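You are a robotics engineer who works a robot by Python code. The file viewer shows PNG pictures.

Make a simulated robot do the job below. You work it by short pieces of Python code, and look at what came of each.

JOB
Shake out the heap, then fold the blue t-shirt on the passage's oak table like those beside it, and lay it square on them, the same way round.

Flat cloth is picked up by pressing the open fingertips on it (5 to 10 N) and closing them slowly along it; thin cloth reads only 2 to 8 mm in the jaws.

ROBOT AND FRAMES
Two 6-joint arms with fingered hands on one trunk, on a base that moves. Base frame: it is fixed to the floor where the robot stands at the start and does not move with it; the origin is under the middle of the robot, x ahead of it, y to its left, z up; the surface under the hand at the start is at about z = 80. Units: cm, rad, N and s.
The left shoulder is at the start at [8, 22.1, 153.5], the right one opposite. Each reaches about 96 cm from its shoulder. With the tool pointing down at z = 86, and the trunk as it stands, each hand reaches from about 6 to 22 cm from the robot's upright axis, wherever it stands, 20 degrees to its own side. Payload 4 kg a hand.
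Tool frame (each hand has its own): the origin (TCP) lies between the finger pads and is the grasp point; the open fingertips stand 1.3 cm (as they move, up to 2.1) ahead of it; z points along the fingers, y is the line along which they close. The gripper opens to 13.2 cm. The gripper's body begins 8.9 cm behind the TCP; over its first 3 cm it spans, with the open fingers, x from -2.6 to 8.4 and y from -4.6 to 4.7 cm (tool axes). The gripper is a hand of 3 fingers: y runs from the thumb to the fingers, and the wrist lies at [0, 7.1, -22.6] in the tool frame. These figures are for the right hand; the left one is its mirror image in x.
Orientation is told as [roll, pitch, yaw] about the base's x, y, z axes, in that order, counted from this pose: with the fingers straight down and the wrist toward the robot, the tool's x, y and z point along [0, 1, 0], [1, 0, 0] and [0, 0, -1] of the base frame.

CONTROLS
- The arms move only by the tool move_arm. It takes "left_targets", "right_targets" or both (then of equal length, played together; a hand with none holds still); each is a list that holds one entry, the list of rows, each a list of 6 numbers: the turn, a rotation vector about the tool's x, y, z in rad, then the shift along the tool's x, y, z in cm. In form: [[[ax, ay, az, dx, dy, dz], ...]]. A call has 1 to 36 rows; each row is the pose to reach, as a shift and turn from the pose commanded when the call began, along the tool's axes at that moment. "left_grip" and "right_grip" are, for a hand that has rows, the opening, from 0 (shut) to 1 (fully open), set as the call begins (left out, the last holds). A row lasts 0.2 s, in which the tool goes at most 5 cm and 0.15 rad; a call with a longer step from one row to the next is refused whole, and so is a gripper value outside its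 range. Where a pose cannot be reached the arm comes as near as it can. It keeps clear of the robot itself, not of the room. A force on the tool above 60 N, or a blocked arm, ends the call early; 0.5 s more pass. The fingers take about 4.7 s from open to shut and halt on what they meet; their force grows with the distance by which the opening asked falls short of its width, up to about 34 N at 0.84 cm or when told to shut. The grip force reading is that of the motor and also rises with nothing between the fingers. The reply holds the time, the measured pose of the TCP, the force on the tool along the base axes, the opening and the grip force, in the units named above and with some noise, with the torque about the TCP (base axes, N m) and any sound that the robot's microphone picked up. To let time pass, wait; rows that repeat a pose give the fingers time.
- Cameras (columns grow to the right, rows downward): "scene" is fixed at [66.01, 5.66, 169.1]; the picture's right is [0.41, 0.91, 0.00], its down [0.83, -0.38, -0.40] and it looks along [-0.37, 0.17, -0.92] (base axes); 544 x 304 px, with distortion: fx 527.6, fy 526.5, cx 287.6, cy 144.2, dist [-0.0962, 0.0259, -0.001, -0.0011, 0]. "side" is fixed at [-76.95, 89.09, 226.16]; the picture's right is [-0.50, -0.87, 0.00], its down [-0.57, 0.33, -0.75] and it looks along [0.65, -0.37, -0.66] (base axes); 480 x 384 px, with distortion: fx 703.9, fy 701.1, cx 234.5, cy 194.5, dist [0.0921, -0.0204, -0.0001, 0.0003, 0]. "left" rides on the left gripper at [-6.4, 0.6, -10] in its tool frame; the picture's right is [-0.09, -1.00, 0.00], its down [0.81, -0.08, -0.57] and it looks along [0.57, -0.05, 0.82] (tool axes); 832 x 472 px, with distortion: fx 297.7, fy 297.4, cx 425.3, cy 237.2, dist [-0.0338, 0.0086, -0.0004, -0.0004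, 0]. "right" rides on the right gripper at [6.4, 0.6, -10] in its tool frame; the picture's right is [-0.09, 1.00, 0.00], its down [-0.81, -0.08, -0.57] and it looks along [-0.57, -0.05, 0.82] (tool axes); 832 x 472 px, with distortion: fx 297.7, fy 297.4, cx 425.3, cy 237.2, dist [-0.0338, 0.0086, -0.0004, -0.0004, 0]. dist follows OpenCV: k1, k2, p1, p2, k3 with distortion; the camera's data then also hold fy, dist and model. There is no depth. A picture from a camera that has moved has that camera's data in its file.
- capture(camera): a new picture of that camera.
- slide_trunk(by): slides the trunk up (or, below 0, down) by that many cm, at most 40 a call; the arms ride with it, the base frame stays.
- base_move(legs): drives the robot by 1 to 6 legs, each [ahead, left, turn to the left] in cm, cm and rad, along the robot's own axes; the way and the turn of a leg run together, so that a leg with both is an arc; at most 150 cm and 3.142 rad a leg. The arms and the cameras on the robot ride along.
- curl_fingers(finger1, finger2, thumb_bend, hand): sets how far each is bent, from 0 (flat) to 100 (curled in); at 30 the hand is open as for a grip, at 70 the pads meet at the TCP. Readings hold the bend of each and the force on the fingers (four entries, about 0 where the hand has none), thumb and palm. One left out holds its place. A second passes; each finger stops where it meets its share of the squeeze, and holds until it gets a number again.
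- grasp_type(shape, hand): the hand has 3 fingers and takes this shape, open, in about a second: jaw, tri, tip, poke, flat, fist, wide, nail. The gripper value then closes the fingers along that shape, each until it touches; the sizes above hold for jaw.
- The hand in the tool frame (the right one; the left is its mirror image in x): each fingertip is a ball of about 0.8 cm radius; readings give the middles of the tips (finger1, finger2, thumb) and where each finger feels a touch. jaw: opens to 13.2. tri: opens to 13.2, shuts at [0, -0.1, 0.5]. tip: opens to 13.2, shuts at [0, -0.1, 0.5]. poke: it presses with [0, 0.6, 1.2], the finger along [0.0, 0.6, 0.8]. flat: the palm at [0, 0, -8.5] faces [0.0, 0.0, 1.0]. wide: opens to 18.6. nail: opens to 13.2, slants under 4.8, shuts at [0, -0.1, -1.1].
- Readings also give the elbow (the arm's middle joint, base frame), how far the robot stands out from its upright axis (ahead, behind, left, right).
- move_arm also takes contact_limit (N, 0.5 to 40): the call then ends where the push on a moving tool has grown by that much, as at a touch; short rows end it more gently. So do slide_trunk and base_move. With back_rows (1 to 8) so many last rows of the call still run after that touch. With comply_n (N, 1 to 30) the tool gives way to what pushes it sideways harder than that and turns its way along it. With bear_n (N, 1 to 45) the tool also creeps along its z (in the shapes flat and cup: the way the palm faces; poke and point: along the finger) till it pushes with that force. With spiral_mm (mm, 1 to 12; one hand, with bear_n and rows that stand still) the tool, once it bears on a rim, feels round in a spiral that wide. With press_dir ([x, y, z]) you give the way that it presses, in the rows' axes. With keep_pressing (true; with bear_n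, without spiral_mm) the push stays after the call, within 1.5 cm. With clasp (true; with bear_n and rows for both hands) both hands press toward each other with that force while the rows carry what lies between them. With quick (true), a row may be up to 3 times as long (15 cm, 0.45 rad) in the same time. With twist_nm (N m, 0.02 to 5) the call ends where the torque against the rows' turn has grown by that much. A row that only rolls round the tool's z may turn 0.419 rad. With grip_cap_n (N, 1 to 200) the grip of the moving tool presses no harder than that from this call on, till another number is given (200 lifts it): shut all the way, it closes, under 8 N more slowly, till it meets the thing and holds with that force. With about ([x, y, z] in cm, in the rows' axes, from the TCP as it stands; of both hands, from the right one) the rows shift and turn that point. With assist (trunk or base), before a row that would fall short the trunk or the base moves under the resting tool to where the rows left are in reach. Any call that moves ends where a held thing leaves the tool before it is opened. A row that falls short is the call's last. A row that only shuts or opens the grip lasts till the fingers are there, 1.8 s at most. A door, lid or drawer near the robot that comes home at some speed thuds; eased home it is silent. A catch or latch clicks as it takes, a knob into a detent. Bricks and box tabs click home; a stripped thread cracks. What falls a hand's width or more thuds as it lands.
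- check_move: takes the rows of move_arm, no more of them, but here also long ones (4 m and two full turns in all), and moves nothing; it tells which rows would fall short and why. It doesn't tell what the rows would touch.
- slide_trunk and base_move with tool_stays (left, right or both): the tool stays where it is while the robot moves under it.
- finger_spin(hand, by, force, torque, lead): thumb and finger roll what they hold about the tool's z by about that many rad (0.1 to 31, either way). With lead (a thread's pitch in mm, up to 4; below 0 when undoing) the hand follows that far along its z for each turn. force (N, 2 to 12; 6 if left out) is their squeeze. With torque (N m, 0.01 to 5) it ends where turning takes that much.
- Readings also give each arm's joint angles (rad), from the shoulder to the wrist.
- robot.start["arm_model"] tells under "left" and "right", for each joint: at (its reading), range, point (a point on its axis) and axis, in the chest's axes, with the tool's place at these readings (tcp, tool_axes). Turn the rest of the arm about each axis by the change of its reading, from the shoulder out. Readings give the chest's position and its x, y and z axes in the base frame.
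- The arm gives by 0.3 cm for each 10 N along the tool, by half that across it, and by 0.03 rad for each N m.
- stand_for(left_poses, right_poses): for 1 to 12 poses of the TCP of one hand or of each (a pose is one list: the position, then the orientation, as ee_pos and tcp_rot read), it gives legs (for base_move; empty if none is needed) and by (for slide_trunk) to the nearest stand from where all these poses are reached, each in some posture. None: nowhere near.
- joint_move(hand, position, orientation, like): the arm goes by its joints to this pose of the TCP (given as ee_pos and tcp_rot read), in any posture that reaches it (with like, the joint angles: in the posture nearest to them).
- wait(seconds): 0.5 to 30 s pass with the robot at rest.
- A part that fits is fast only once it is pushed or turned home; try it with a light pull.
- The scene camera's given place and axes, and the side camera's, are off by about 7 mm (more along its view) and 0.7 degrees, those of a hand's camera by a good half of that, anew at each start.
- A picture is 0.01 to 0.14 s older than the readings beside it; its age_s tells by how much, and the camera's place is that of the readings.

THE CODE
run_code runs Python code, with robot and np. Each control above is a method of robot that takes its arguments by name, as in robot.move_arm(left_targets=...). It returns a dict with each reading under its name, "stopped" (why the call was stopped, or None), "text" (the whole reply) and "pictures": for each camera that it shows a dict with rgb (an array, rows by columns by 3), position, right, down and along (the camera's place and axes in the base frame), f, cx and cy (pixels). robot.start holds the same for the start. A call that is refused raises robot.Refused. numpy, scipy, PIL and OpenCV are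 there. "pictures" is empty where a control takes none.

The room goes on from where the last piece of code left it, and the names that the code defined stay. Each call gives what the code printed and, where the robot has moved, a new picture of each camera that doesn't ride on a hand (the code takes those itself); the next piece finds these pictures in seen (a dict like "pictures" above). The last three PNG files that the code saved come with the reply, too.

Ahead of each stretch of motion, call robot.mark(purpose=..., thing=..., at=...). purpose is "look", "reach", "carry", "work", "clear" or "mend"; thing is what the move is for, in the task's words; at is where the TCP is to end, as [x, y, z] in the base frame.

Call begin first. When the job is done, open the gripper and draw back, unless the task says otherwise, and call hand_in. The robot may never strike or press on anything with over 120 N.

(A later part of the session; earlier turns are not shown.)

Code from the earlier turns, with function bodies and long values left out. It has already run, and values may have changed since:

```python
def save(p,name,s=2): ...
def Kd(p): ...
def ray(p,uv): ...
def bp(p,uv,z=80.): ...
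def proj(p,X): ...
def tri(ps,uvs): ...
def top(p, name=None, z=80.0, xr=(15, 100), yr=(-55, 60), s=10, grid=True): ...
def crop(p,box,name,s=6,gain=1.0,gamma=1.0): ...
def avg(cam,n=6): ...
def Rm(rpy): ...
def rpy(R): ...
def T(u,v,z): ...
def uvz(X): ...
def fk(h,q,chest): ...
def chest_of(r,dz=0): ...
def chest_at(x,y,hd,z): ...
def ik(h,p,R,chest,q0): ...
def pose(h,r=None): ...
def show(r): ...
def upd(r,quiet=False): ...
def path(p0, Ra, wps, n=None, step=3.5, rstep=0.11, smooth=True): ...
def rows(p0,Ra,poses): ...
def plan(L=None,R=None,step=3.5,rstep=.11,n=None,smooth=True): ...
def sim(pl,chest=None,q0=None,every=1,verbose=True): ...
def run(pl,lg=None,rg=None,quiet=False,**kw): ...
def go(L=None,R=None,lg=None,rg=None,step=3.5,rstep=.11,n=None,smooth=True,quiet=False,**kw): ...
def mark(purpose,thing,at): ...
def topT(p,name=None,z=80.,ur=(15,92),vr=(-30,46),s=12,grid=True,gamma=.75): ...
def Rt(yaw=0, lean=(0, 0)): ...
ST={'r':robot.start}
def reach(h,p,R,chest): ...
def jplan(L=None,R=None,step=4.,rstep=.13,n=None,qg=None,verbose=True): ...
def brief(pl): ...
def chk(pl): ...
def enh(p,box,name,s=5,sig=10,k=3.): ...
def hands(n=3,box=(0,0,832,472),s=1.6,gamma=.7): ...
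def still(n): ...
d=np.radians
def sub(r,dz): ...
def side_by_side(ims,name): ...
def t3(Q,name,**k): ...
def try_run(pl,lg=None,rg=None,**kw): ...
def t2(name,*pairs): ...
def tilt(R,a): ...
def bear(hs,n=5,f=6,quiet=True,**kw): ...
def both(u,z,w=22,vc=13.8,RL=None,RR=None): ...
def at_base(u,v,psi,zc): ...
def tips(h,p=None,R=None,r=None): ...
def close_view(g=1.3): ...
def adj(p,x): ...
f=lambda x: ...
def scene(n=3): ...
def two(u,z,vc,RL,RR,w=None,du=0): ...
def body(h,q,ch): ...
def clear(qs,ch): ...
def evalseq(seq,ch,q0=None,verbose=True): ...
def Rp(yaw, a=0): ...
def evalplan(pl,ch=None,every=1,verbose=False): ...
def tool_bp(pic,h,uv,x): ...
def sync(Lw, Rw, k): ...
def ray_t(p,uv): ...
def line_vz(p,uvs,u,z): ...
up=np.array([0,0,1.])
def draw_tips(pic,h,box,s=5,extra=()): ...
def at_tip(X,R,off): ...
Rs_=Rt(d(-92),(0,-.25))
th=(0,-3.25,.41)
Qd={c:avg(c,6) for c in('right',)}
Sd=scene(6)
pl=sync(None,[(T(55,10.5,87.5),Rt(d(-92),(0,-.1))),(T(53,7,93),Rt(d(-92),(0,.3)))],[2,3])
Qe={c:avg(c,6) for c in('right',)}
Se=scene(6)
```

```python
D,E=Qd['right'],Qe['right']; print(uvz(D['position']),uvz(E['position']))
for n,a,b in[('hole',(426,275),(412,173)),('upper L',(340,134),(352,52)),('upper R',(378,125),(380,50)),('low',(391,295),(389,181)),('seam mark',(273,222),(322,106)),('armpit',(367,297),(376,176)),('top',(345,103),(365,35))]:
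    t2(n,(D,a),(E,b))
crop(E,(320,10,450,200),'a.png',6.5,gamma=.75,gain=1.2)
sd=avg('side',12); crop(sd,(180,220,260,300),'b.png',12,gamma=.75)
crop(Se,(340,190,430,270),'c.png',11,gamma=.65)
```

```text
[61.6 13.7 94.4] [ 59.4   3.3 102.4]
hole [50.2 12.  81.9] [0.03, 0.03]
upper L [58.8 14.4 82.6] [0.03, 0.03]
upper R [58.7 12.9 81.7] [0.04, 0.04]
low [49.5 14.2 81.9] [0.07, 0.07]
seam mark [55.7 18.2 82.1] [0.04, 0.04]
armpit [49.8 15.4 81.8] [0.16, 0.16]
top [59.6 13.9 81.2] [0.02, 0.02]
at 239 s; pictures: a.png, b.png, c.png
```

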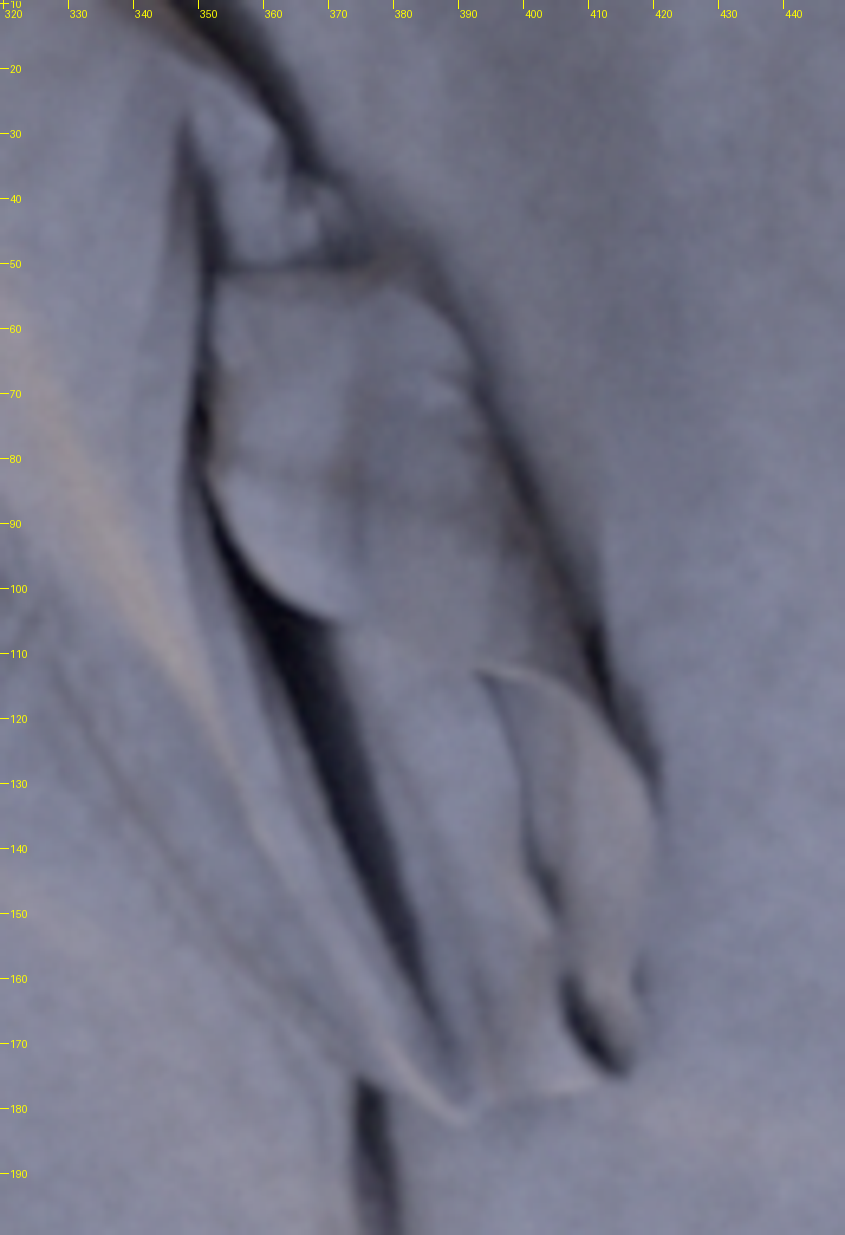

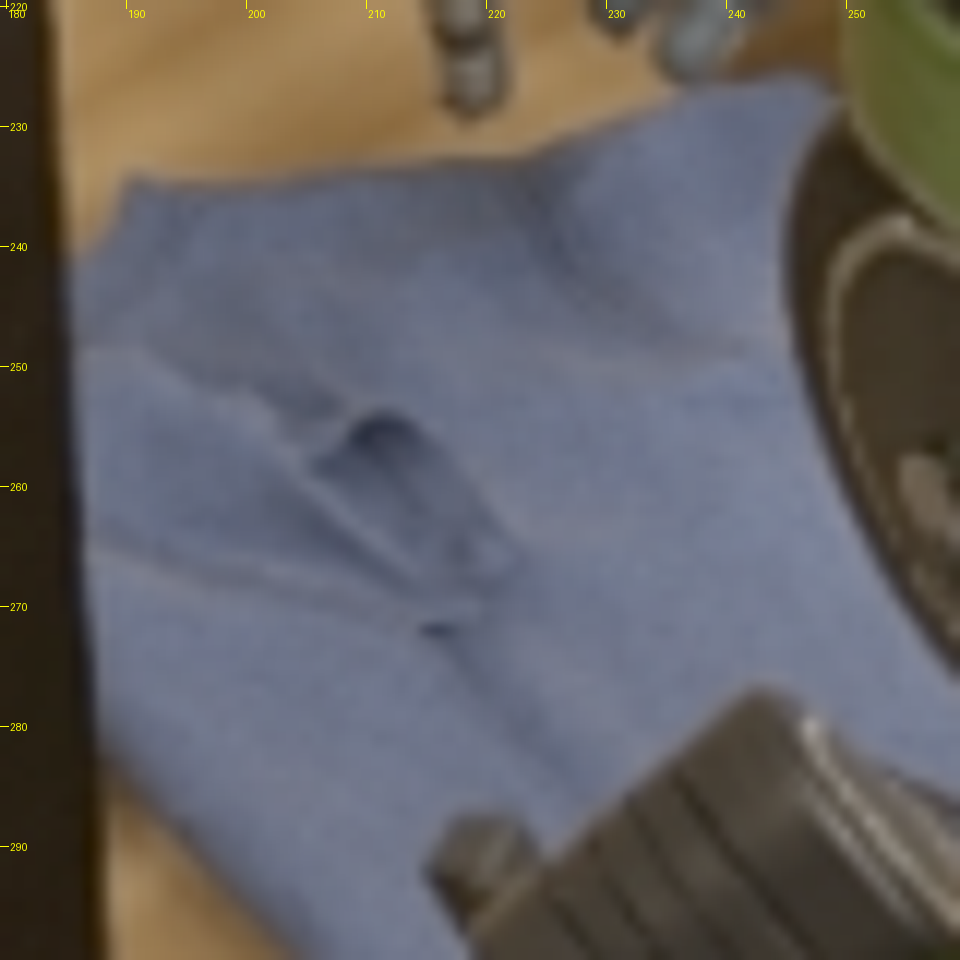

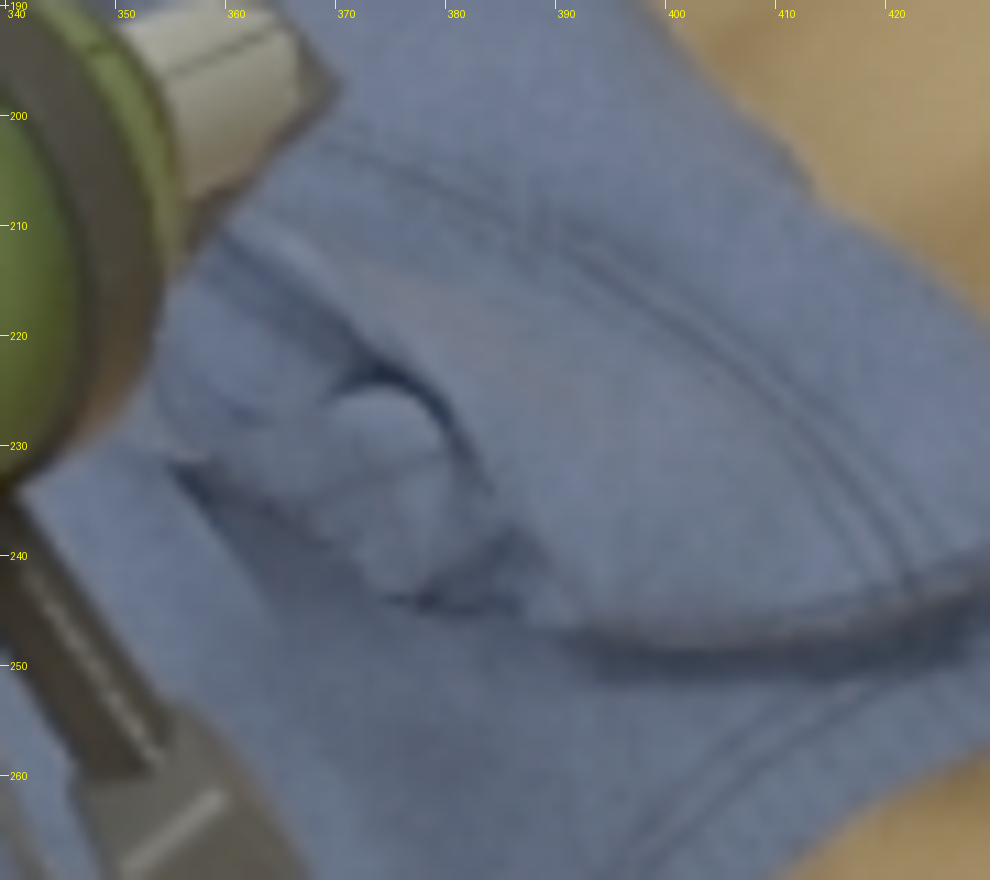

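```python
ch=chest_of(ST['r'])
for y0 in(-5,-20):
  seq=[{'right':s,'left':pose('left')} for s in[(T(56.8,13.3,88),Rp(y0)),(T(56.8,13.3,83),Rp(y0)),(T(57,18,92),Rt(d(y0-15),(0,.1))),(T(57,26,95),Rt(d(y0-30),(0,.2))),(T(57,32,93),Rt(d(y0-40),(0,.4))),(T(57,10,83.5),Rt(d(y0-30),(0,.5)))]]
  evalseq(seq,ch,{'right':np.array([-.2,.6,0,.9,.3,-1.5,.5])})
print(t2('arch',(E,(393,112)),(Se,(361,228))), t2('arch2',(E,(370,104)),(Se,(369,226))))
for z in(82.5,83,83.5): print(z,[uvz(x) for x in bp(E,[(393,112),(370,104),(352,82),(375,80),(352,52),(385,55)],z)])
```

```text
{'r': 3.1, 'l': 0.0} {'arms': 24.2, 'wall': 3.4, 'stack': 16.3, 'table': 13.1} [-0.33  1.13  0.03  0.28 -1.93  0.42] [-0.17 -0.65  2.45  0.6  -1.34  2.  ]
{'r': 1.69, 'l': 0.0} {'arms': 22.7, 'wall': 3.4, 'stack': 14.4, 'table': 8.5} [-0.33  1.07  0.03  0.27 -1.82  0.39] [-0.17 -0.65  2.45  0.6  -1.34  2.  ]
{'r': 3.99, 'l': 0.0} {'arms': 22.6, 'wall': 3.4, 'stack': 22.0, 'table': 13.9} [-0.34  1.19  0.03  0.52 -1.91  0.65] [-0.17 -0.65  2.45  0.6  -1.34  2.  ]
{'r': 4.01, 'l': 0.0} {'arms': 20.7, 'wall': 3.4, 'stack': 25.0, 'table': 13.9} [-0.4   1.22  0.03  0.76 -1.78  0.9 ] [-0.17 -0.65  2.45  0.6  -1.34  2.  ]
{'r': 3.2, 'l': 0.0} {'arms': 21.0, 'wall': 3.4, 'stack': 25.0, 'table': 13.9} [-0.42  1.16  0.03  1.   -1.6   0.89] [-0.17 -0.65  2.45  0.6  -1.34  2.  ]
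{'r': 2.74, 'l': 0.0} {'arms': 27.3, 'wall': 3.4, 'stack': 6.9, 'table': 7.0} [-0.04  0.98  0.03  0.81 -1.84  0.34] [-0.17 -0.65  2.45  0.6  -1.34  2.  ]
{'r': 3.78, 'l': 0.0} {'arms': 22.2, 'wall': 3.4, 'stack': 16.9, 'table': 12.6} [-0.3   0.98  0.34  0.44 -2.01  0.72] [-0.17 -0.65  2.45  0.6  -1.34  2.  ]
{'r': 1.19, 'l': 0.0} {'arms': 18.9, 'wall': 3.4, 'stack': 14.0, 'table': 8.2} [-0.31  0.72  0.74  0.45 -2.01  0.75] [-0.17 -0.65  2.45  0.6  -1.34  2.  ]
{'r': 2.37, 'l': 0.0} {'arms': 17.9, 'wall': 3.4, 'stack': 17.0, 'table': 13.9} [-0.32  0.62  1.15  0.75 -2.01  1.21] [-0.17 -0.65  2.45  0.6  -1.34  2.  ]
{'r': 0.0, 'l': 0.0} {'arms': 16.2, 'wall': 3.4, 'stack': 18.6, 'table': 13.9} [-0.4   0.67  1.16  0.9  -1.87  1.49] [-0.17 -0.65  2.45  0.6  -1.34  2.  ]
{'r': 0.0, 'l': 0.0} {'arms': 15.1, 'wall': 3.4, 'stack': 18.0, 'table': 13.9} [-0.42  0.64  1.07  1.06 -1.6   1.5 ] [-0.17 -0.65  2.45  0.6  -1.34  2.  ]
{'r': 0.0, 'l': 0.0} {'arms': 23.9, 'wall': 3.4, 'stack': 6.5, 'table': 8.2} [-0.03  0.51  0.98  1.05 -1.93  0.94] [-0.17 -0.65  2.45  0.6  -1.34  2.  ]
arch [54.3 13.2 80.4] [0.23, 0.23]
arch2 [55.3 13.9 82.5] [0.33, 0.33]
[48.94 27.07 80.37] [49.72 27.97 82.52]
82.5 [array([55. , 12.3, 82.5]), array([55.7, 14. , 82.5]), array([57.1, 14.9, 82.5]), array([57.1, 13.2, 82.5]), array([58.9, 14.4, 82.5]), array([58.4, 12.2, 82.5])]
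83 [array([55.1, 12.1, 83. ]), array([55.7, 13.7, 83. ]), array([57.2, 14.7, 83. ]), array([57.2, 13. , 83. ]), array([58.9, 14.1, 83. ]), array([58.5, 12. , 83. ])]
83.5 [array([55.2, 11.9, 83.5]), array([55.8, 13.4, 83.5]), array([57.3, 14.4, 83.5]), array([57.2, 12.7, 83.5]), array([58.9, 13.9, 83.5]), array([58.5, 11.7, 83.5])]
at 239 s; pictures: none, as the robot has not moved
```

```python
Rg=Rp(-44)
evalseq([{'right':(T(56.7,12.8,z),Rg),'left':pose('left')} for z in(87,83)],ch)
pl=sync(None,[(T(56.4,12.4,87),Rp(-50)),(T(56.7,12.8,83.1),Rg)],[6,3])
evalplan(pl)
mark('mend','blue t-shirt',T(56.7,12.8,83.1))
r=try_run(pl,None,.28); print(tips('right'))
Qf={c:avg(c,6) for c in('right',)}
crop(Qf['right'],(280,60,580,330),'a.png',4,gamma=.65,gain=1.2)
```

```text
{'r': 0.36, 'l': 0.0} {'arms': 19.0, 'wall': 3.4, 'stack': 13.3, 'table': 12.8} [-0.26  0.57  1.14  0.66 -2.01  1.24] [-0.17 -0.65  2.45  0.6  -1.34  2.  ]
{'r': 0.0, 'l': 0.0} {'arms': 19.0, 'wall': 3.4, 'stack': 12.5, 'table': 9.0} [-0.26  0.57  1.02  0.63 -1.93  1.16] [-0.17 -0.65  2.45  0.6  -1.34  2.  ]
rows 9 ikerr 0.00 {'arms': 19.0, 'wall': 3.4, 'stack': 8.3, 'table': 9.1} q [-0.17 -0.65  2.45  0.6  -1.34  2.  ] [-0.26  0.57  1.03  0.63 -1.93  1.16]
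left pos [17.7, 33.82, 88.06] uvz [26.  28.  88.1] rot [-0.148, 0.045, 2.152] F [-1.0, 0.3, 1.4] gap 3.25 gF 0.1 q [-0.18 -0.66  0.    2.46  0.6  -1.33  2.  ]
right pos [51.21, 27.38, 83.01] uvz [56.6 12.9 83. ] rot [0.0, 0.0, -0.496] F [-0.6, -0.8, -0.7] gap 3.7 gF 0.1 q [-0.26  0.55  0.    1.07  0.63 -1.94  1.17]
t 241.8 stopped None chest [-5.35, 14.04, 137.91] [-5.66, 13.93, 0.271]
  > right joints allow a turn about the tool's z of: [1.745, -0.175]
[[59.4 12.  82.5]
 [57.7 10.1 82.6]
 [54.6 14.8 82.6]]
at 242 s; pictures: scene, side, a.png
```

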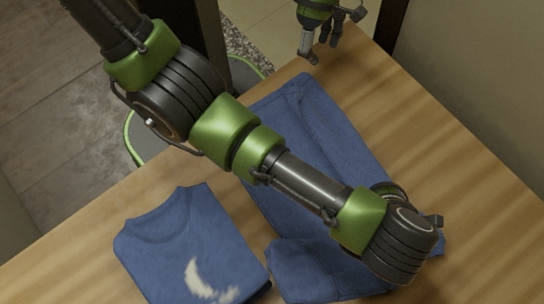

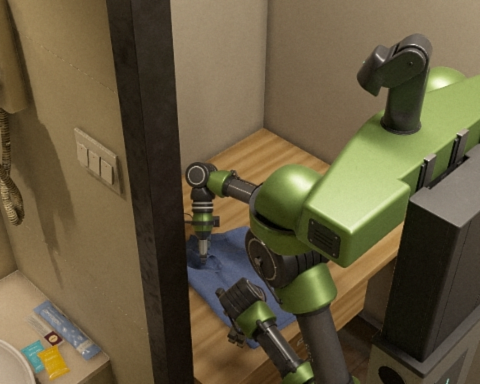

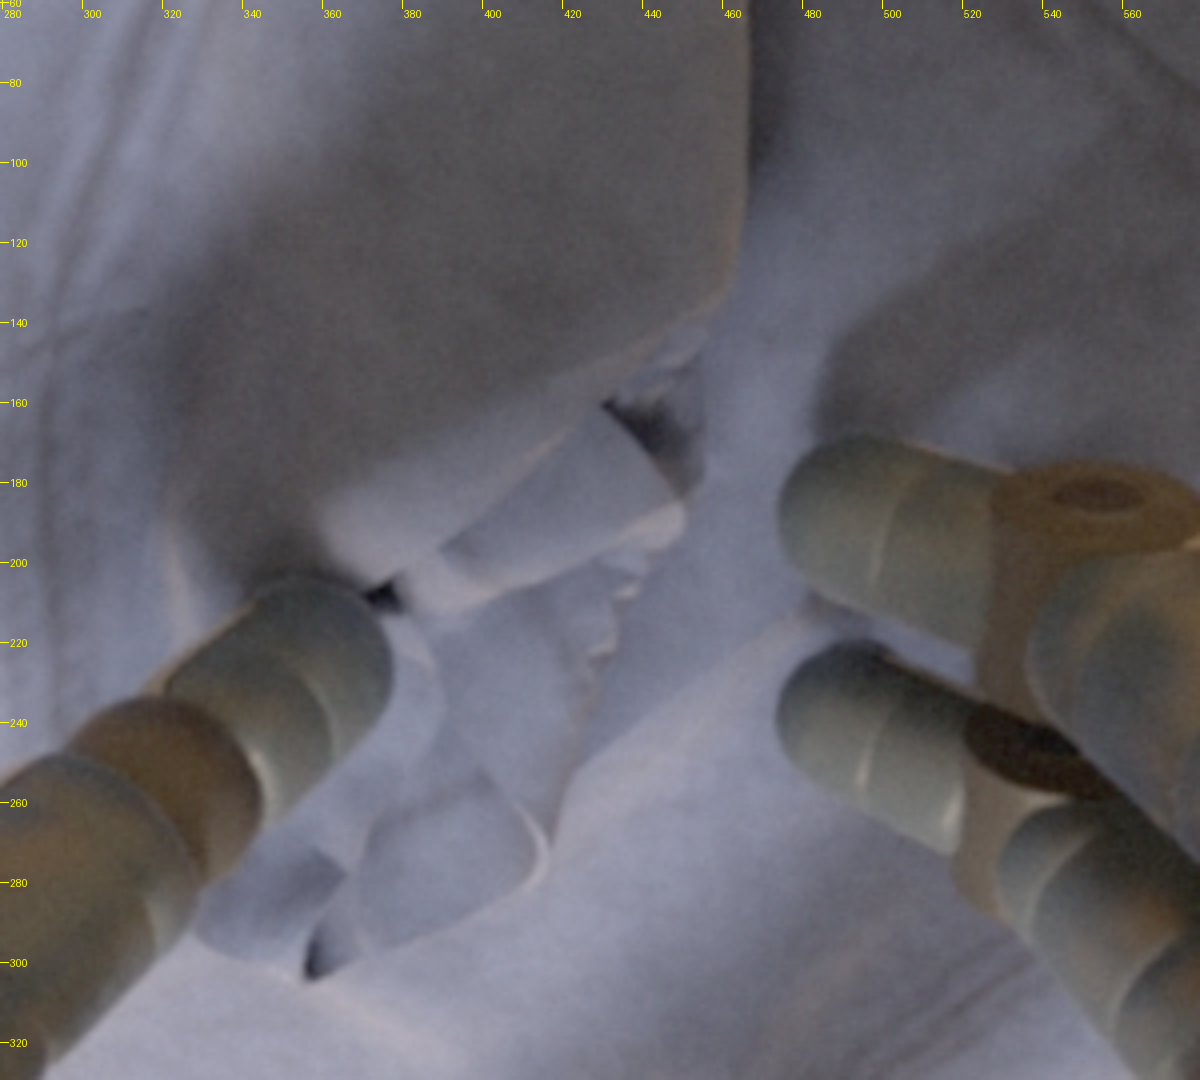

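```python
pl=sync(None,[(T(55.9,13.5,82.6),Rg)],7)
r=try_run(pl,None,0,quiet=True)
r=upd(robot.move_arm(right_targets=still(2)),True)
Qf={c:avg(c,4) for c in('right',)}; a=crop(Qf['right'],(280,60,580,330),None,2.6,gamma=.65,gain=1.2)
pl=sync(None,[(T(56.2,15,86.5),Rt(d(-52),(0,.1)))],3)
r=try_run(pl)
Qf={c:avg(c,4) for c in('right',)}; b=crop(Qf['right'],(280,60,580,330),None,2.6,gamma=.65,gain=1.2)
side_by_side([a,b],'a.png')
```

```text
left pos [17.71, 33.82, 88.06] uvz [26.  27.9 88.1] rot [-0.148, 0.045, 2.152] F [-1.0, 0.4, 1.6] gap 3.25 gF 0.1 q [-0.18 -0.66  0.    2.46  0.6  -1.33  2.  ]
right pos [50.21, 29.28, 86.49] uvz [56.2 15.  86.5] rot [0.061, 0.077, -0.635] F [0.0, -0.7, -0.4] gap 0.0 gF 18.2 q [-0.26  0.5   0.    1.22  0.78 -1.92  1.35]
t 245.7 stopped None chest [-5.35, 14.04, 137.91] [-5.66, 13.93, 0.271]
  > right joints allow a turn about the tool's z of: [1.571, -0.175]
at 246 s; pictures: scene, side, a.png
```

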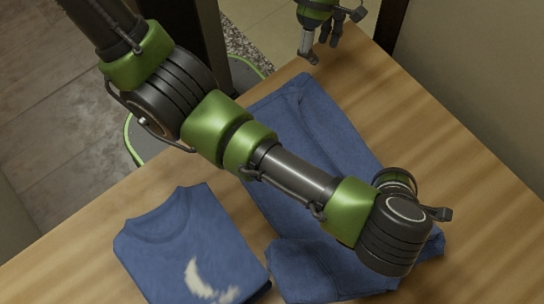

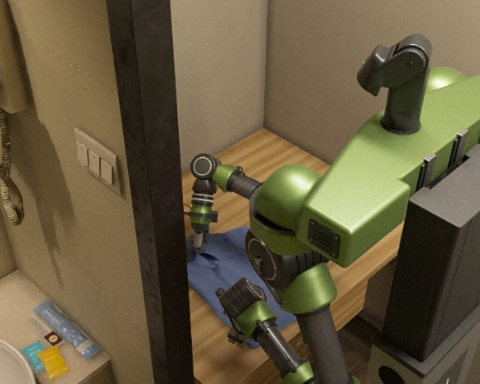

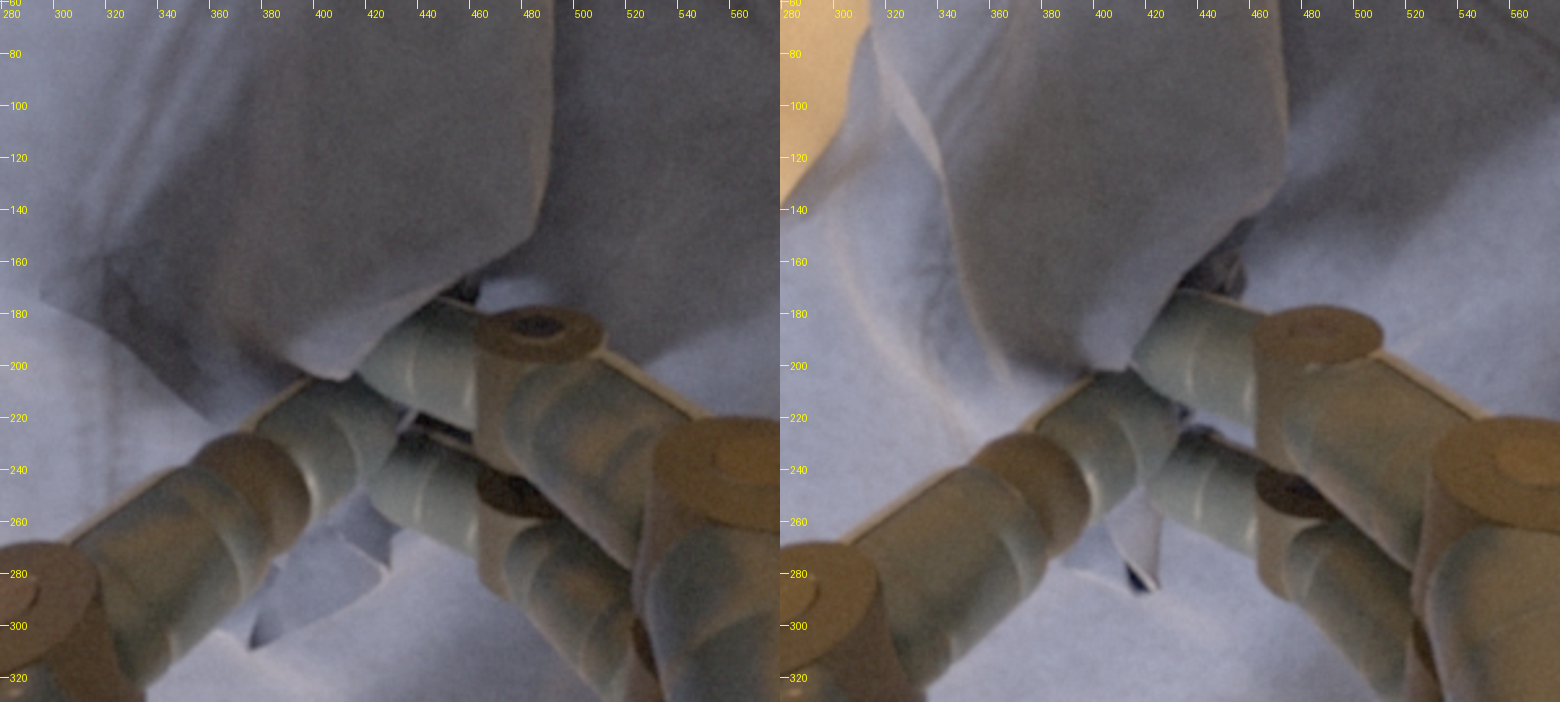

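```python
pl=sync(None,[(T(56.2,19,89),Rt(d(-62),(0,.2))),(T(56,24,89.6),Rt(d(-70),(0,.3))),(T(55.8,29.5,87.3),Rt(d(-75),(0,.35)))],[3,3,4])
evalplan(pl)
mark('mend','blue t-shirt',T(55.8,29.5,87.3))
r=try_run(pl)
Q=hands(4,s=1.3); S=scene(4); topT(S,'c.png',z=80.8,ur=(15,75),vr=(-10,44),s=16)
```

```text
rows 10 ikerr 0.00 {'arms': 14.2, 'wall': 3.4, 'stack': 13.3, 'table': 12.6} q [-0.17 -0.65  2.45  0.6  -1.34  2.  ] [-0.41  0.52  1.13  1.02 -1.42  1.65]
left pos [17.7, 33.84, 88.06] uvz [26.  28.  88.1] rot [-0.148, 0.045, 2.152] F [-0.9, 0.6, 1.5] gap 3.25 gF 0.0 q [-0.18 -0.66  0.    2.46  0.6  -1.33  2.  ]
right pos [46.09, 43.21, 87.31] uvz [55.9 29.5 87.3] rot [0.098, 0.337, -1.023] F [0.1, -1.3, 0.7] gap 0.0 gF 17.8 q [-0.41  0.5   0.    1.16  1.02 -1.43  1.66]
t 248.5 stopped None chest [-5.37, 14.08, 137.91] [-5.66, 13.93, 0.271]
  > right joints allow a turn about the tool's z of: [1.047, -1.396]
at 248 s; pictures: scene, side, a.png, b.png, c.png
```

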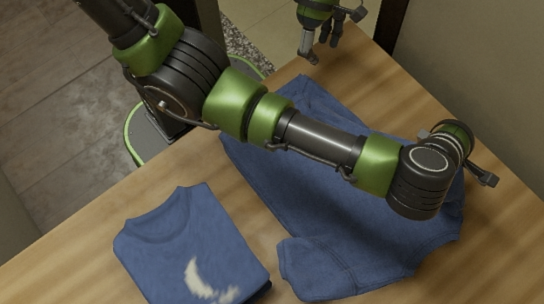

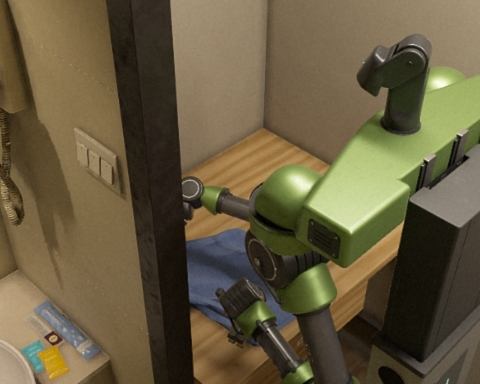

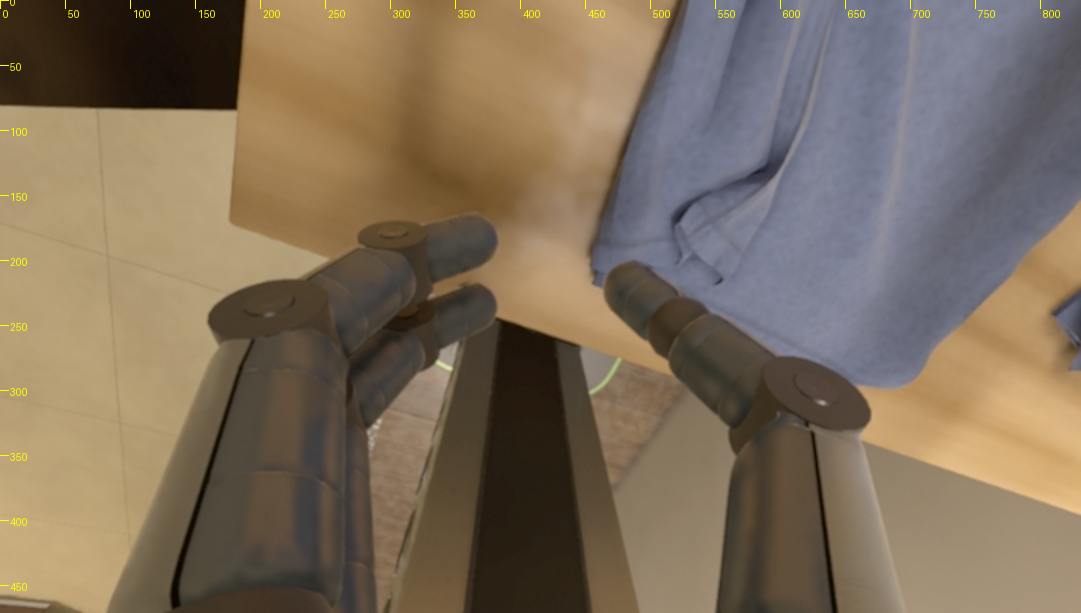

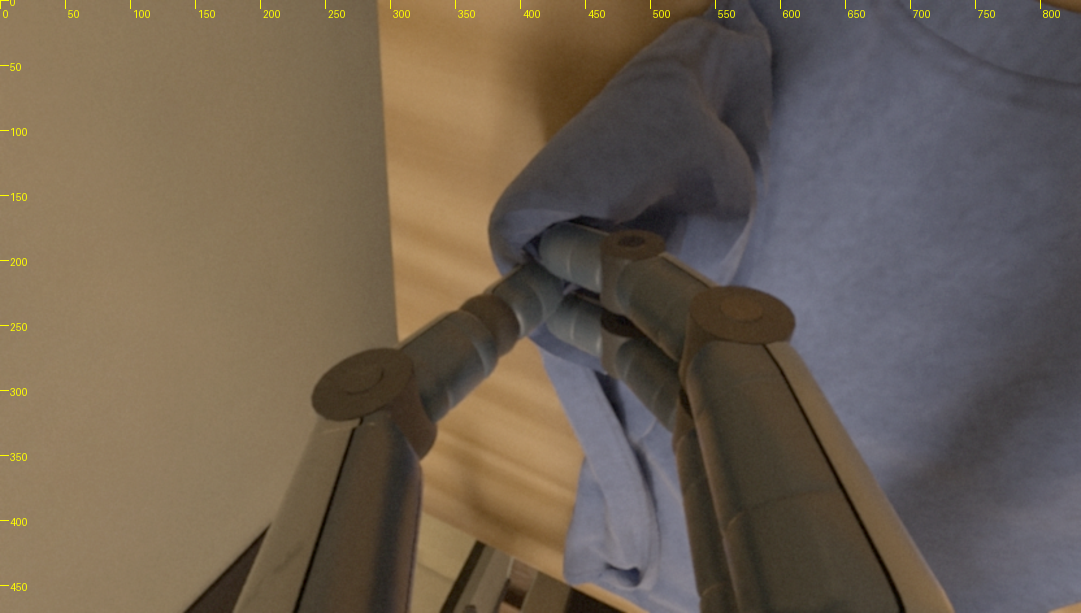

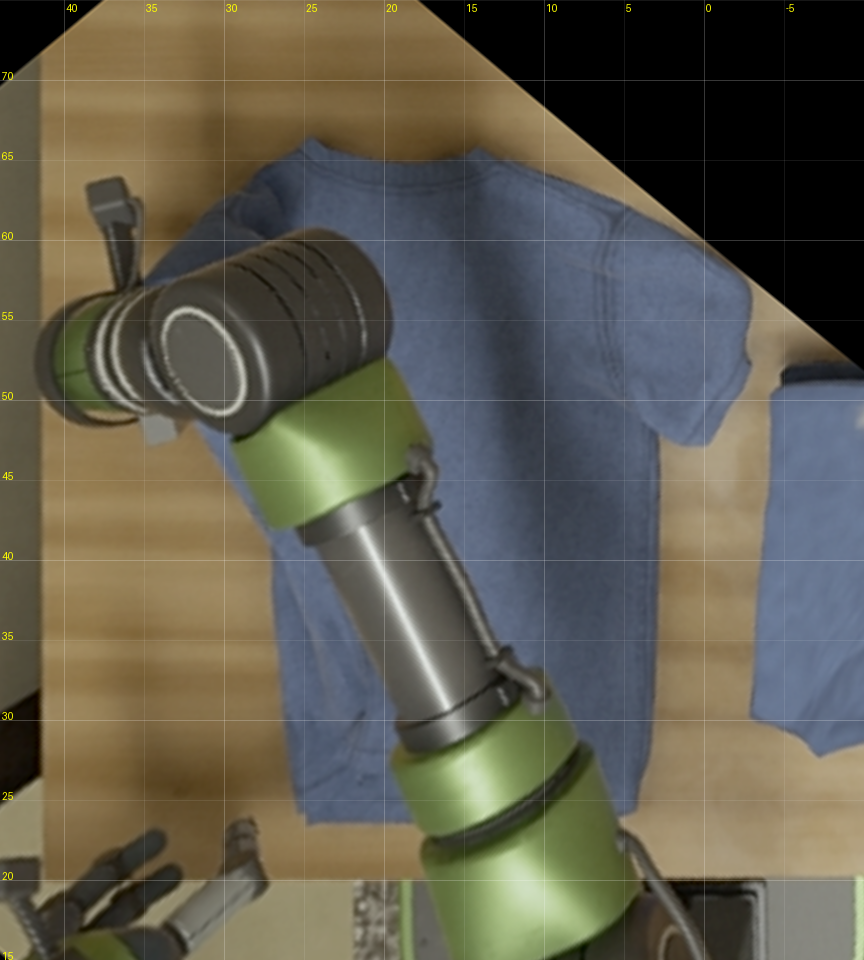

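```python
pl=sync(None,[(T(56,26,87),Rt(d(-72),(0,.4))),(T(56.3,22.6,84.6),Rt(d(-68),(-.05,.5)))],[3,4])
evalplan(pl)
mark('work','blue t-shirt',T(56.3,22,83.2))
r=try_run(pl)
Q=hands(4,s=1.3); S=scene(4); topT(S,'c.png',z=80.8,ur=(15,75),vr=(-10,44),s=16)
```

```text
rows 7 ikerr 0.00 {'arms': 15.0, 'wall': 3.4, 'stack': 10.5, 'table': 9.2} q [-0.17 -0.65  2.45  0.6  -1.34  2.  ] [-0.24  0.51  1.    1.18 -1.6   1.35]
left pos [17.69, 33.82, 88.07] uvz [26.  28.  88.1] rot [-0.148, 0.045, 2.152] F [-0.9, 0.5, 1.7] gap 3.25 gF 0.1 q [-0.18 -0.66  0.    2.46  0.6  -1.33  2.  ]
right pos [48.26, 36.63, 84.61] uvz [56.2 22.6 84.6] rot [0.154, 0.48, -0.888] F [0.0, -0.1, 2.2] gap 0.0 gF 17.9 q [-0.24  0.48  0.    1.04  1.18 -1.6   1.36]
t 250.6 stopped None chest [-5.37, 14.05, 137.91] [-5.66, 13.93, 0.271]
  > right joints allow a turn about the tool's z of: [1.396, -1.047]
at 251 s; pictures: scene, side, a.png, b.png, c.png
```

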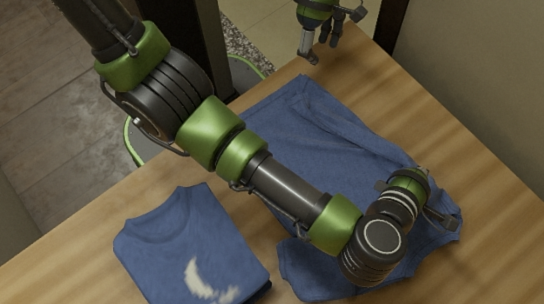

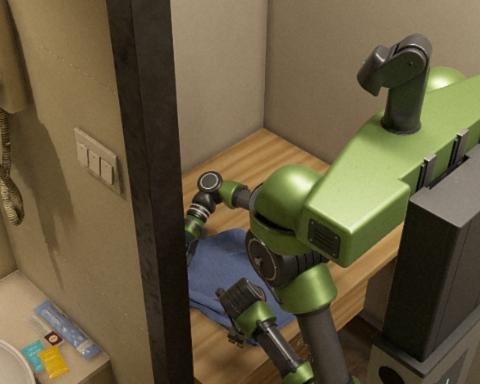

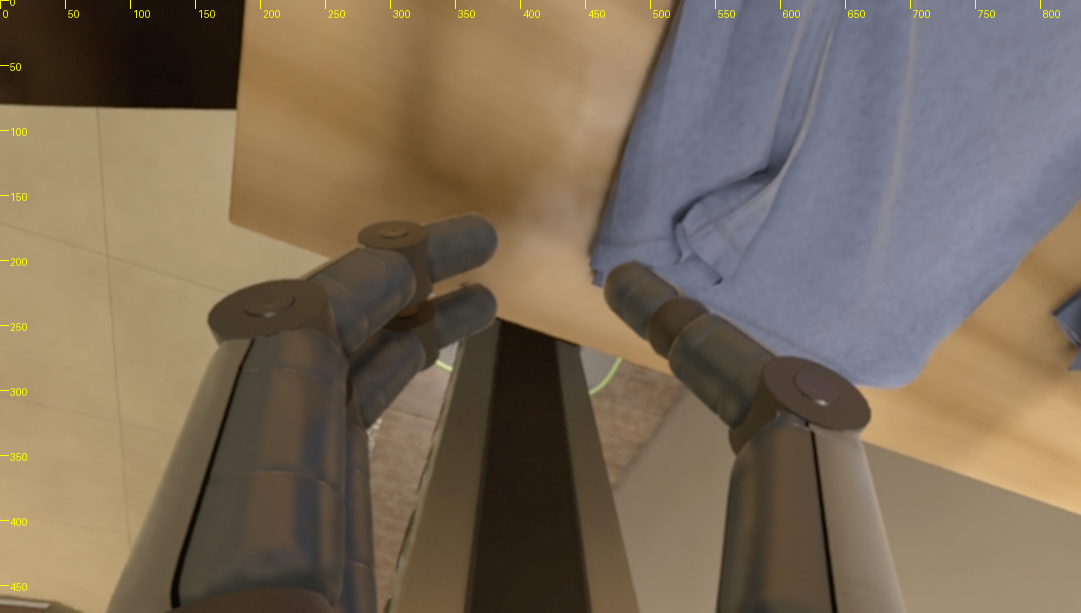

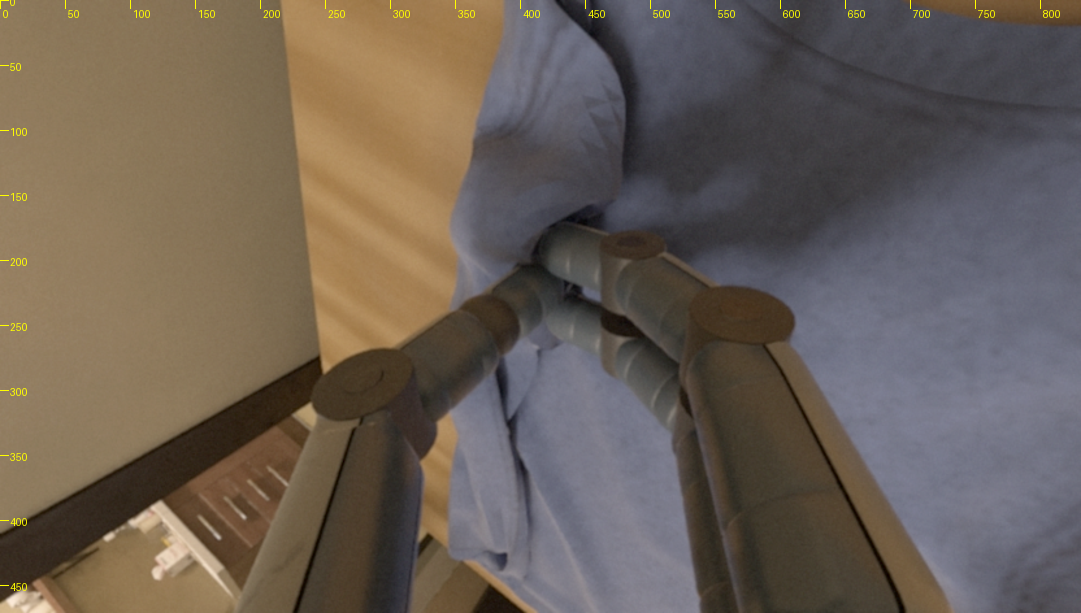

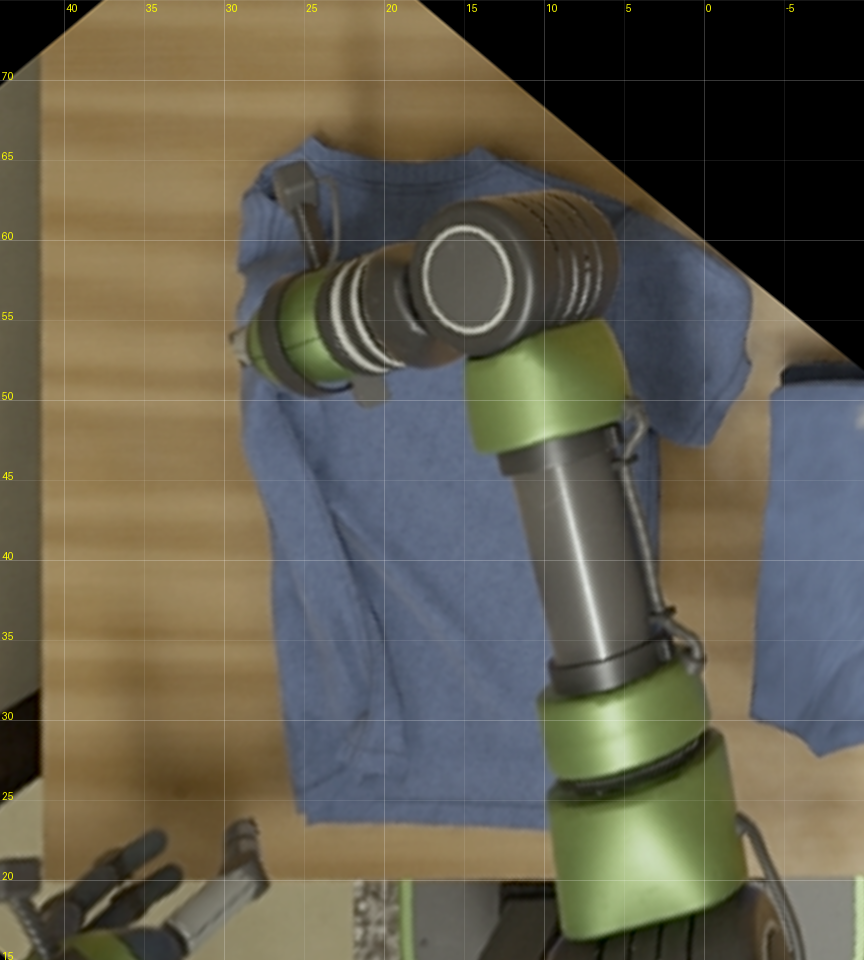

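```python
pl=sync(None,[(T(56.3,20.4,83.5),Rt(d(-66),(-.05,.52)))],3)
r=try_run(pl)
Q={c:avg(c,5) for c in('right',)}; S=scene(4); topT(S,'c.png',z=80.8,ur=(15,75),vr=(-10,44),s=16)
crop(Q['right'],(230,0,560,472),'a.png',2.6,gamma=.65,gain=1.2)
```

```text
left pos [17.71, 33.81, 88.07] uvz [26.  27.9 88.1] rot [-0.148, 0.045, 2.152] F [-0.9, 0.5, 1.8] gap 3.25 gF 0.0 q [-0.18 -0.66  0.    2.46  0.6  -1.33  2.  ]
right pos [48.99, 34.47, 83.49] uvz [56.3 20.3 83.5] rot [0.182, 0.494, -0.84] F [0.0, -0.4, 1.5] gap 0.0 gF 18.3 q [-0.19  0.49  0.    0.99  1.19 -1.65  1.27]
t 251.6 stopped None chest [-5.35, 14.03, 137.91] [-5.66, 13.93, 0.271]
  > right joints allow a turn about the tool's z of: [1.571, -0.873]
at 252 s; pictures: scene, side, c.png, a.png
```

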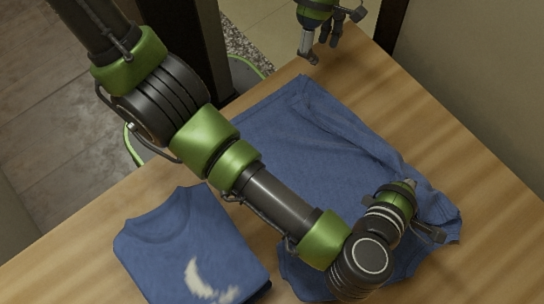

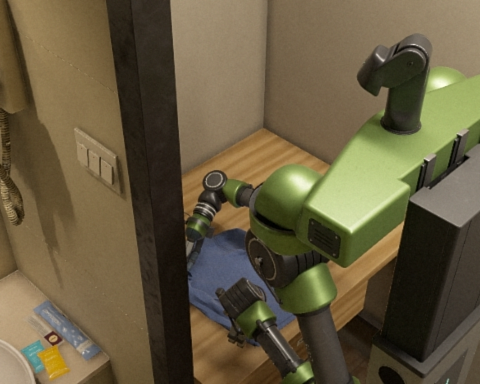

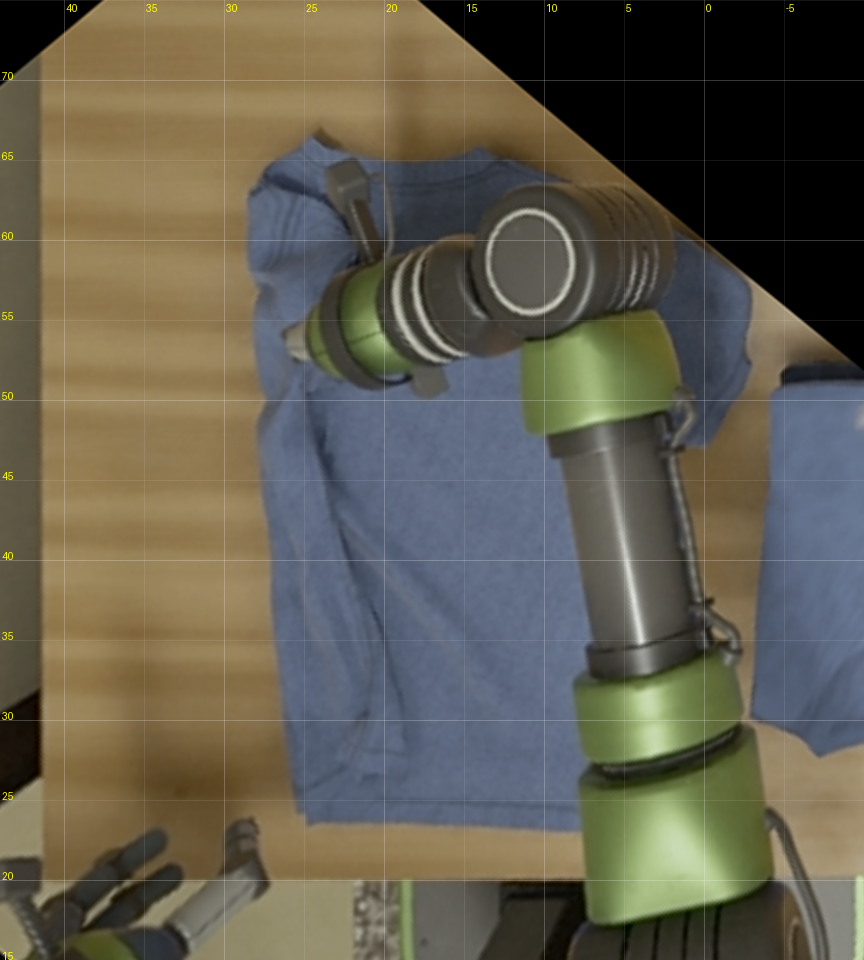

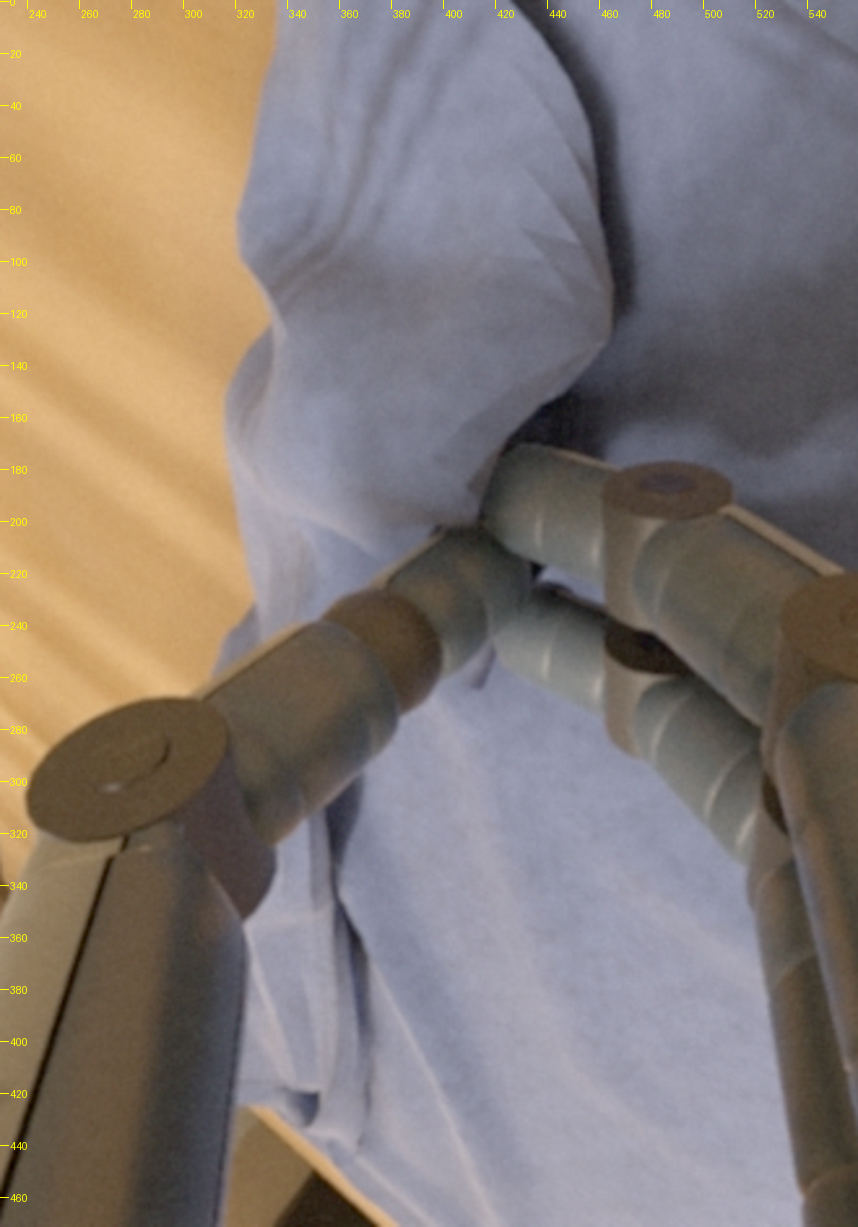

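```python
mark('clear','blue t-shirt',T(54,9,92))
pR,RR=pose('right')
r=run({'right':[(pR+up*.15*i,RR) for i in(1,2,3,4)]},None,.24,quiet=True)
pl=sync(None,[(T(56.5,17,88),Rt(d(-75),(0,.45))),(T(56,8,93),Rt(d(-92),(0,.35)))],[2,3])
r=try_run(pl)
Q={c:avg(c,6) for c in('right',)}; S=scene(6); topT(S,'c.png',z=80.8,ur=(15,75),vr=(-10,44),s=16)
crop(Q['right'],(180,0,560,400),'a.png',2.8,gamma=.65,gain=1.2)
crop(S,(270,60,480,270),'b.png',5,gamma=.65)
```

```text
left pos [17.73, 33.81, 88.06] uvz [26.  27.9 88.1] rot [-0.148, 0.045, 2.152] F [-1.7, 0.4, 1.4] gap 3.25 gF 0.1 q [-0.18 -0.66  0.    2.46  0.6  -1.33  2.  ]
right pos [52.01, 22.48, 93.01] uvz [56.1  8.  93. ] rot [-0.017, 0.351, -1.34] F [0.2, -0.5, 0.7] gap 3.36 gF 0.0 q [-0.01  0.34  0.    1.58  1.07 -1.71  1.91]
t 254.5 stopped None chest [-5.35, 14.02, 137.91] [-5.66, 13.93, 0.271]
  > right joints allow a turn about the tool's z of: [1.047, -0.524]
at 255 s; pictures: scene, side, c.png, a.png, b.png
```

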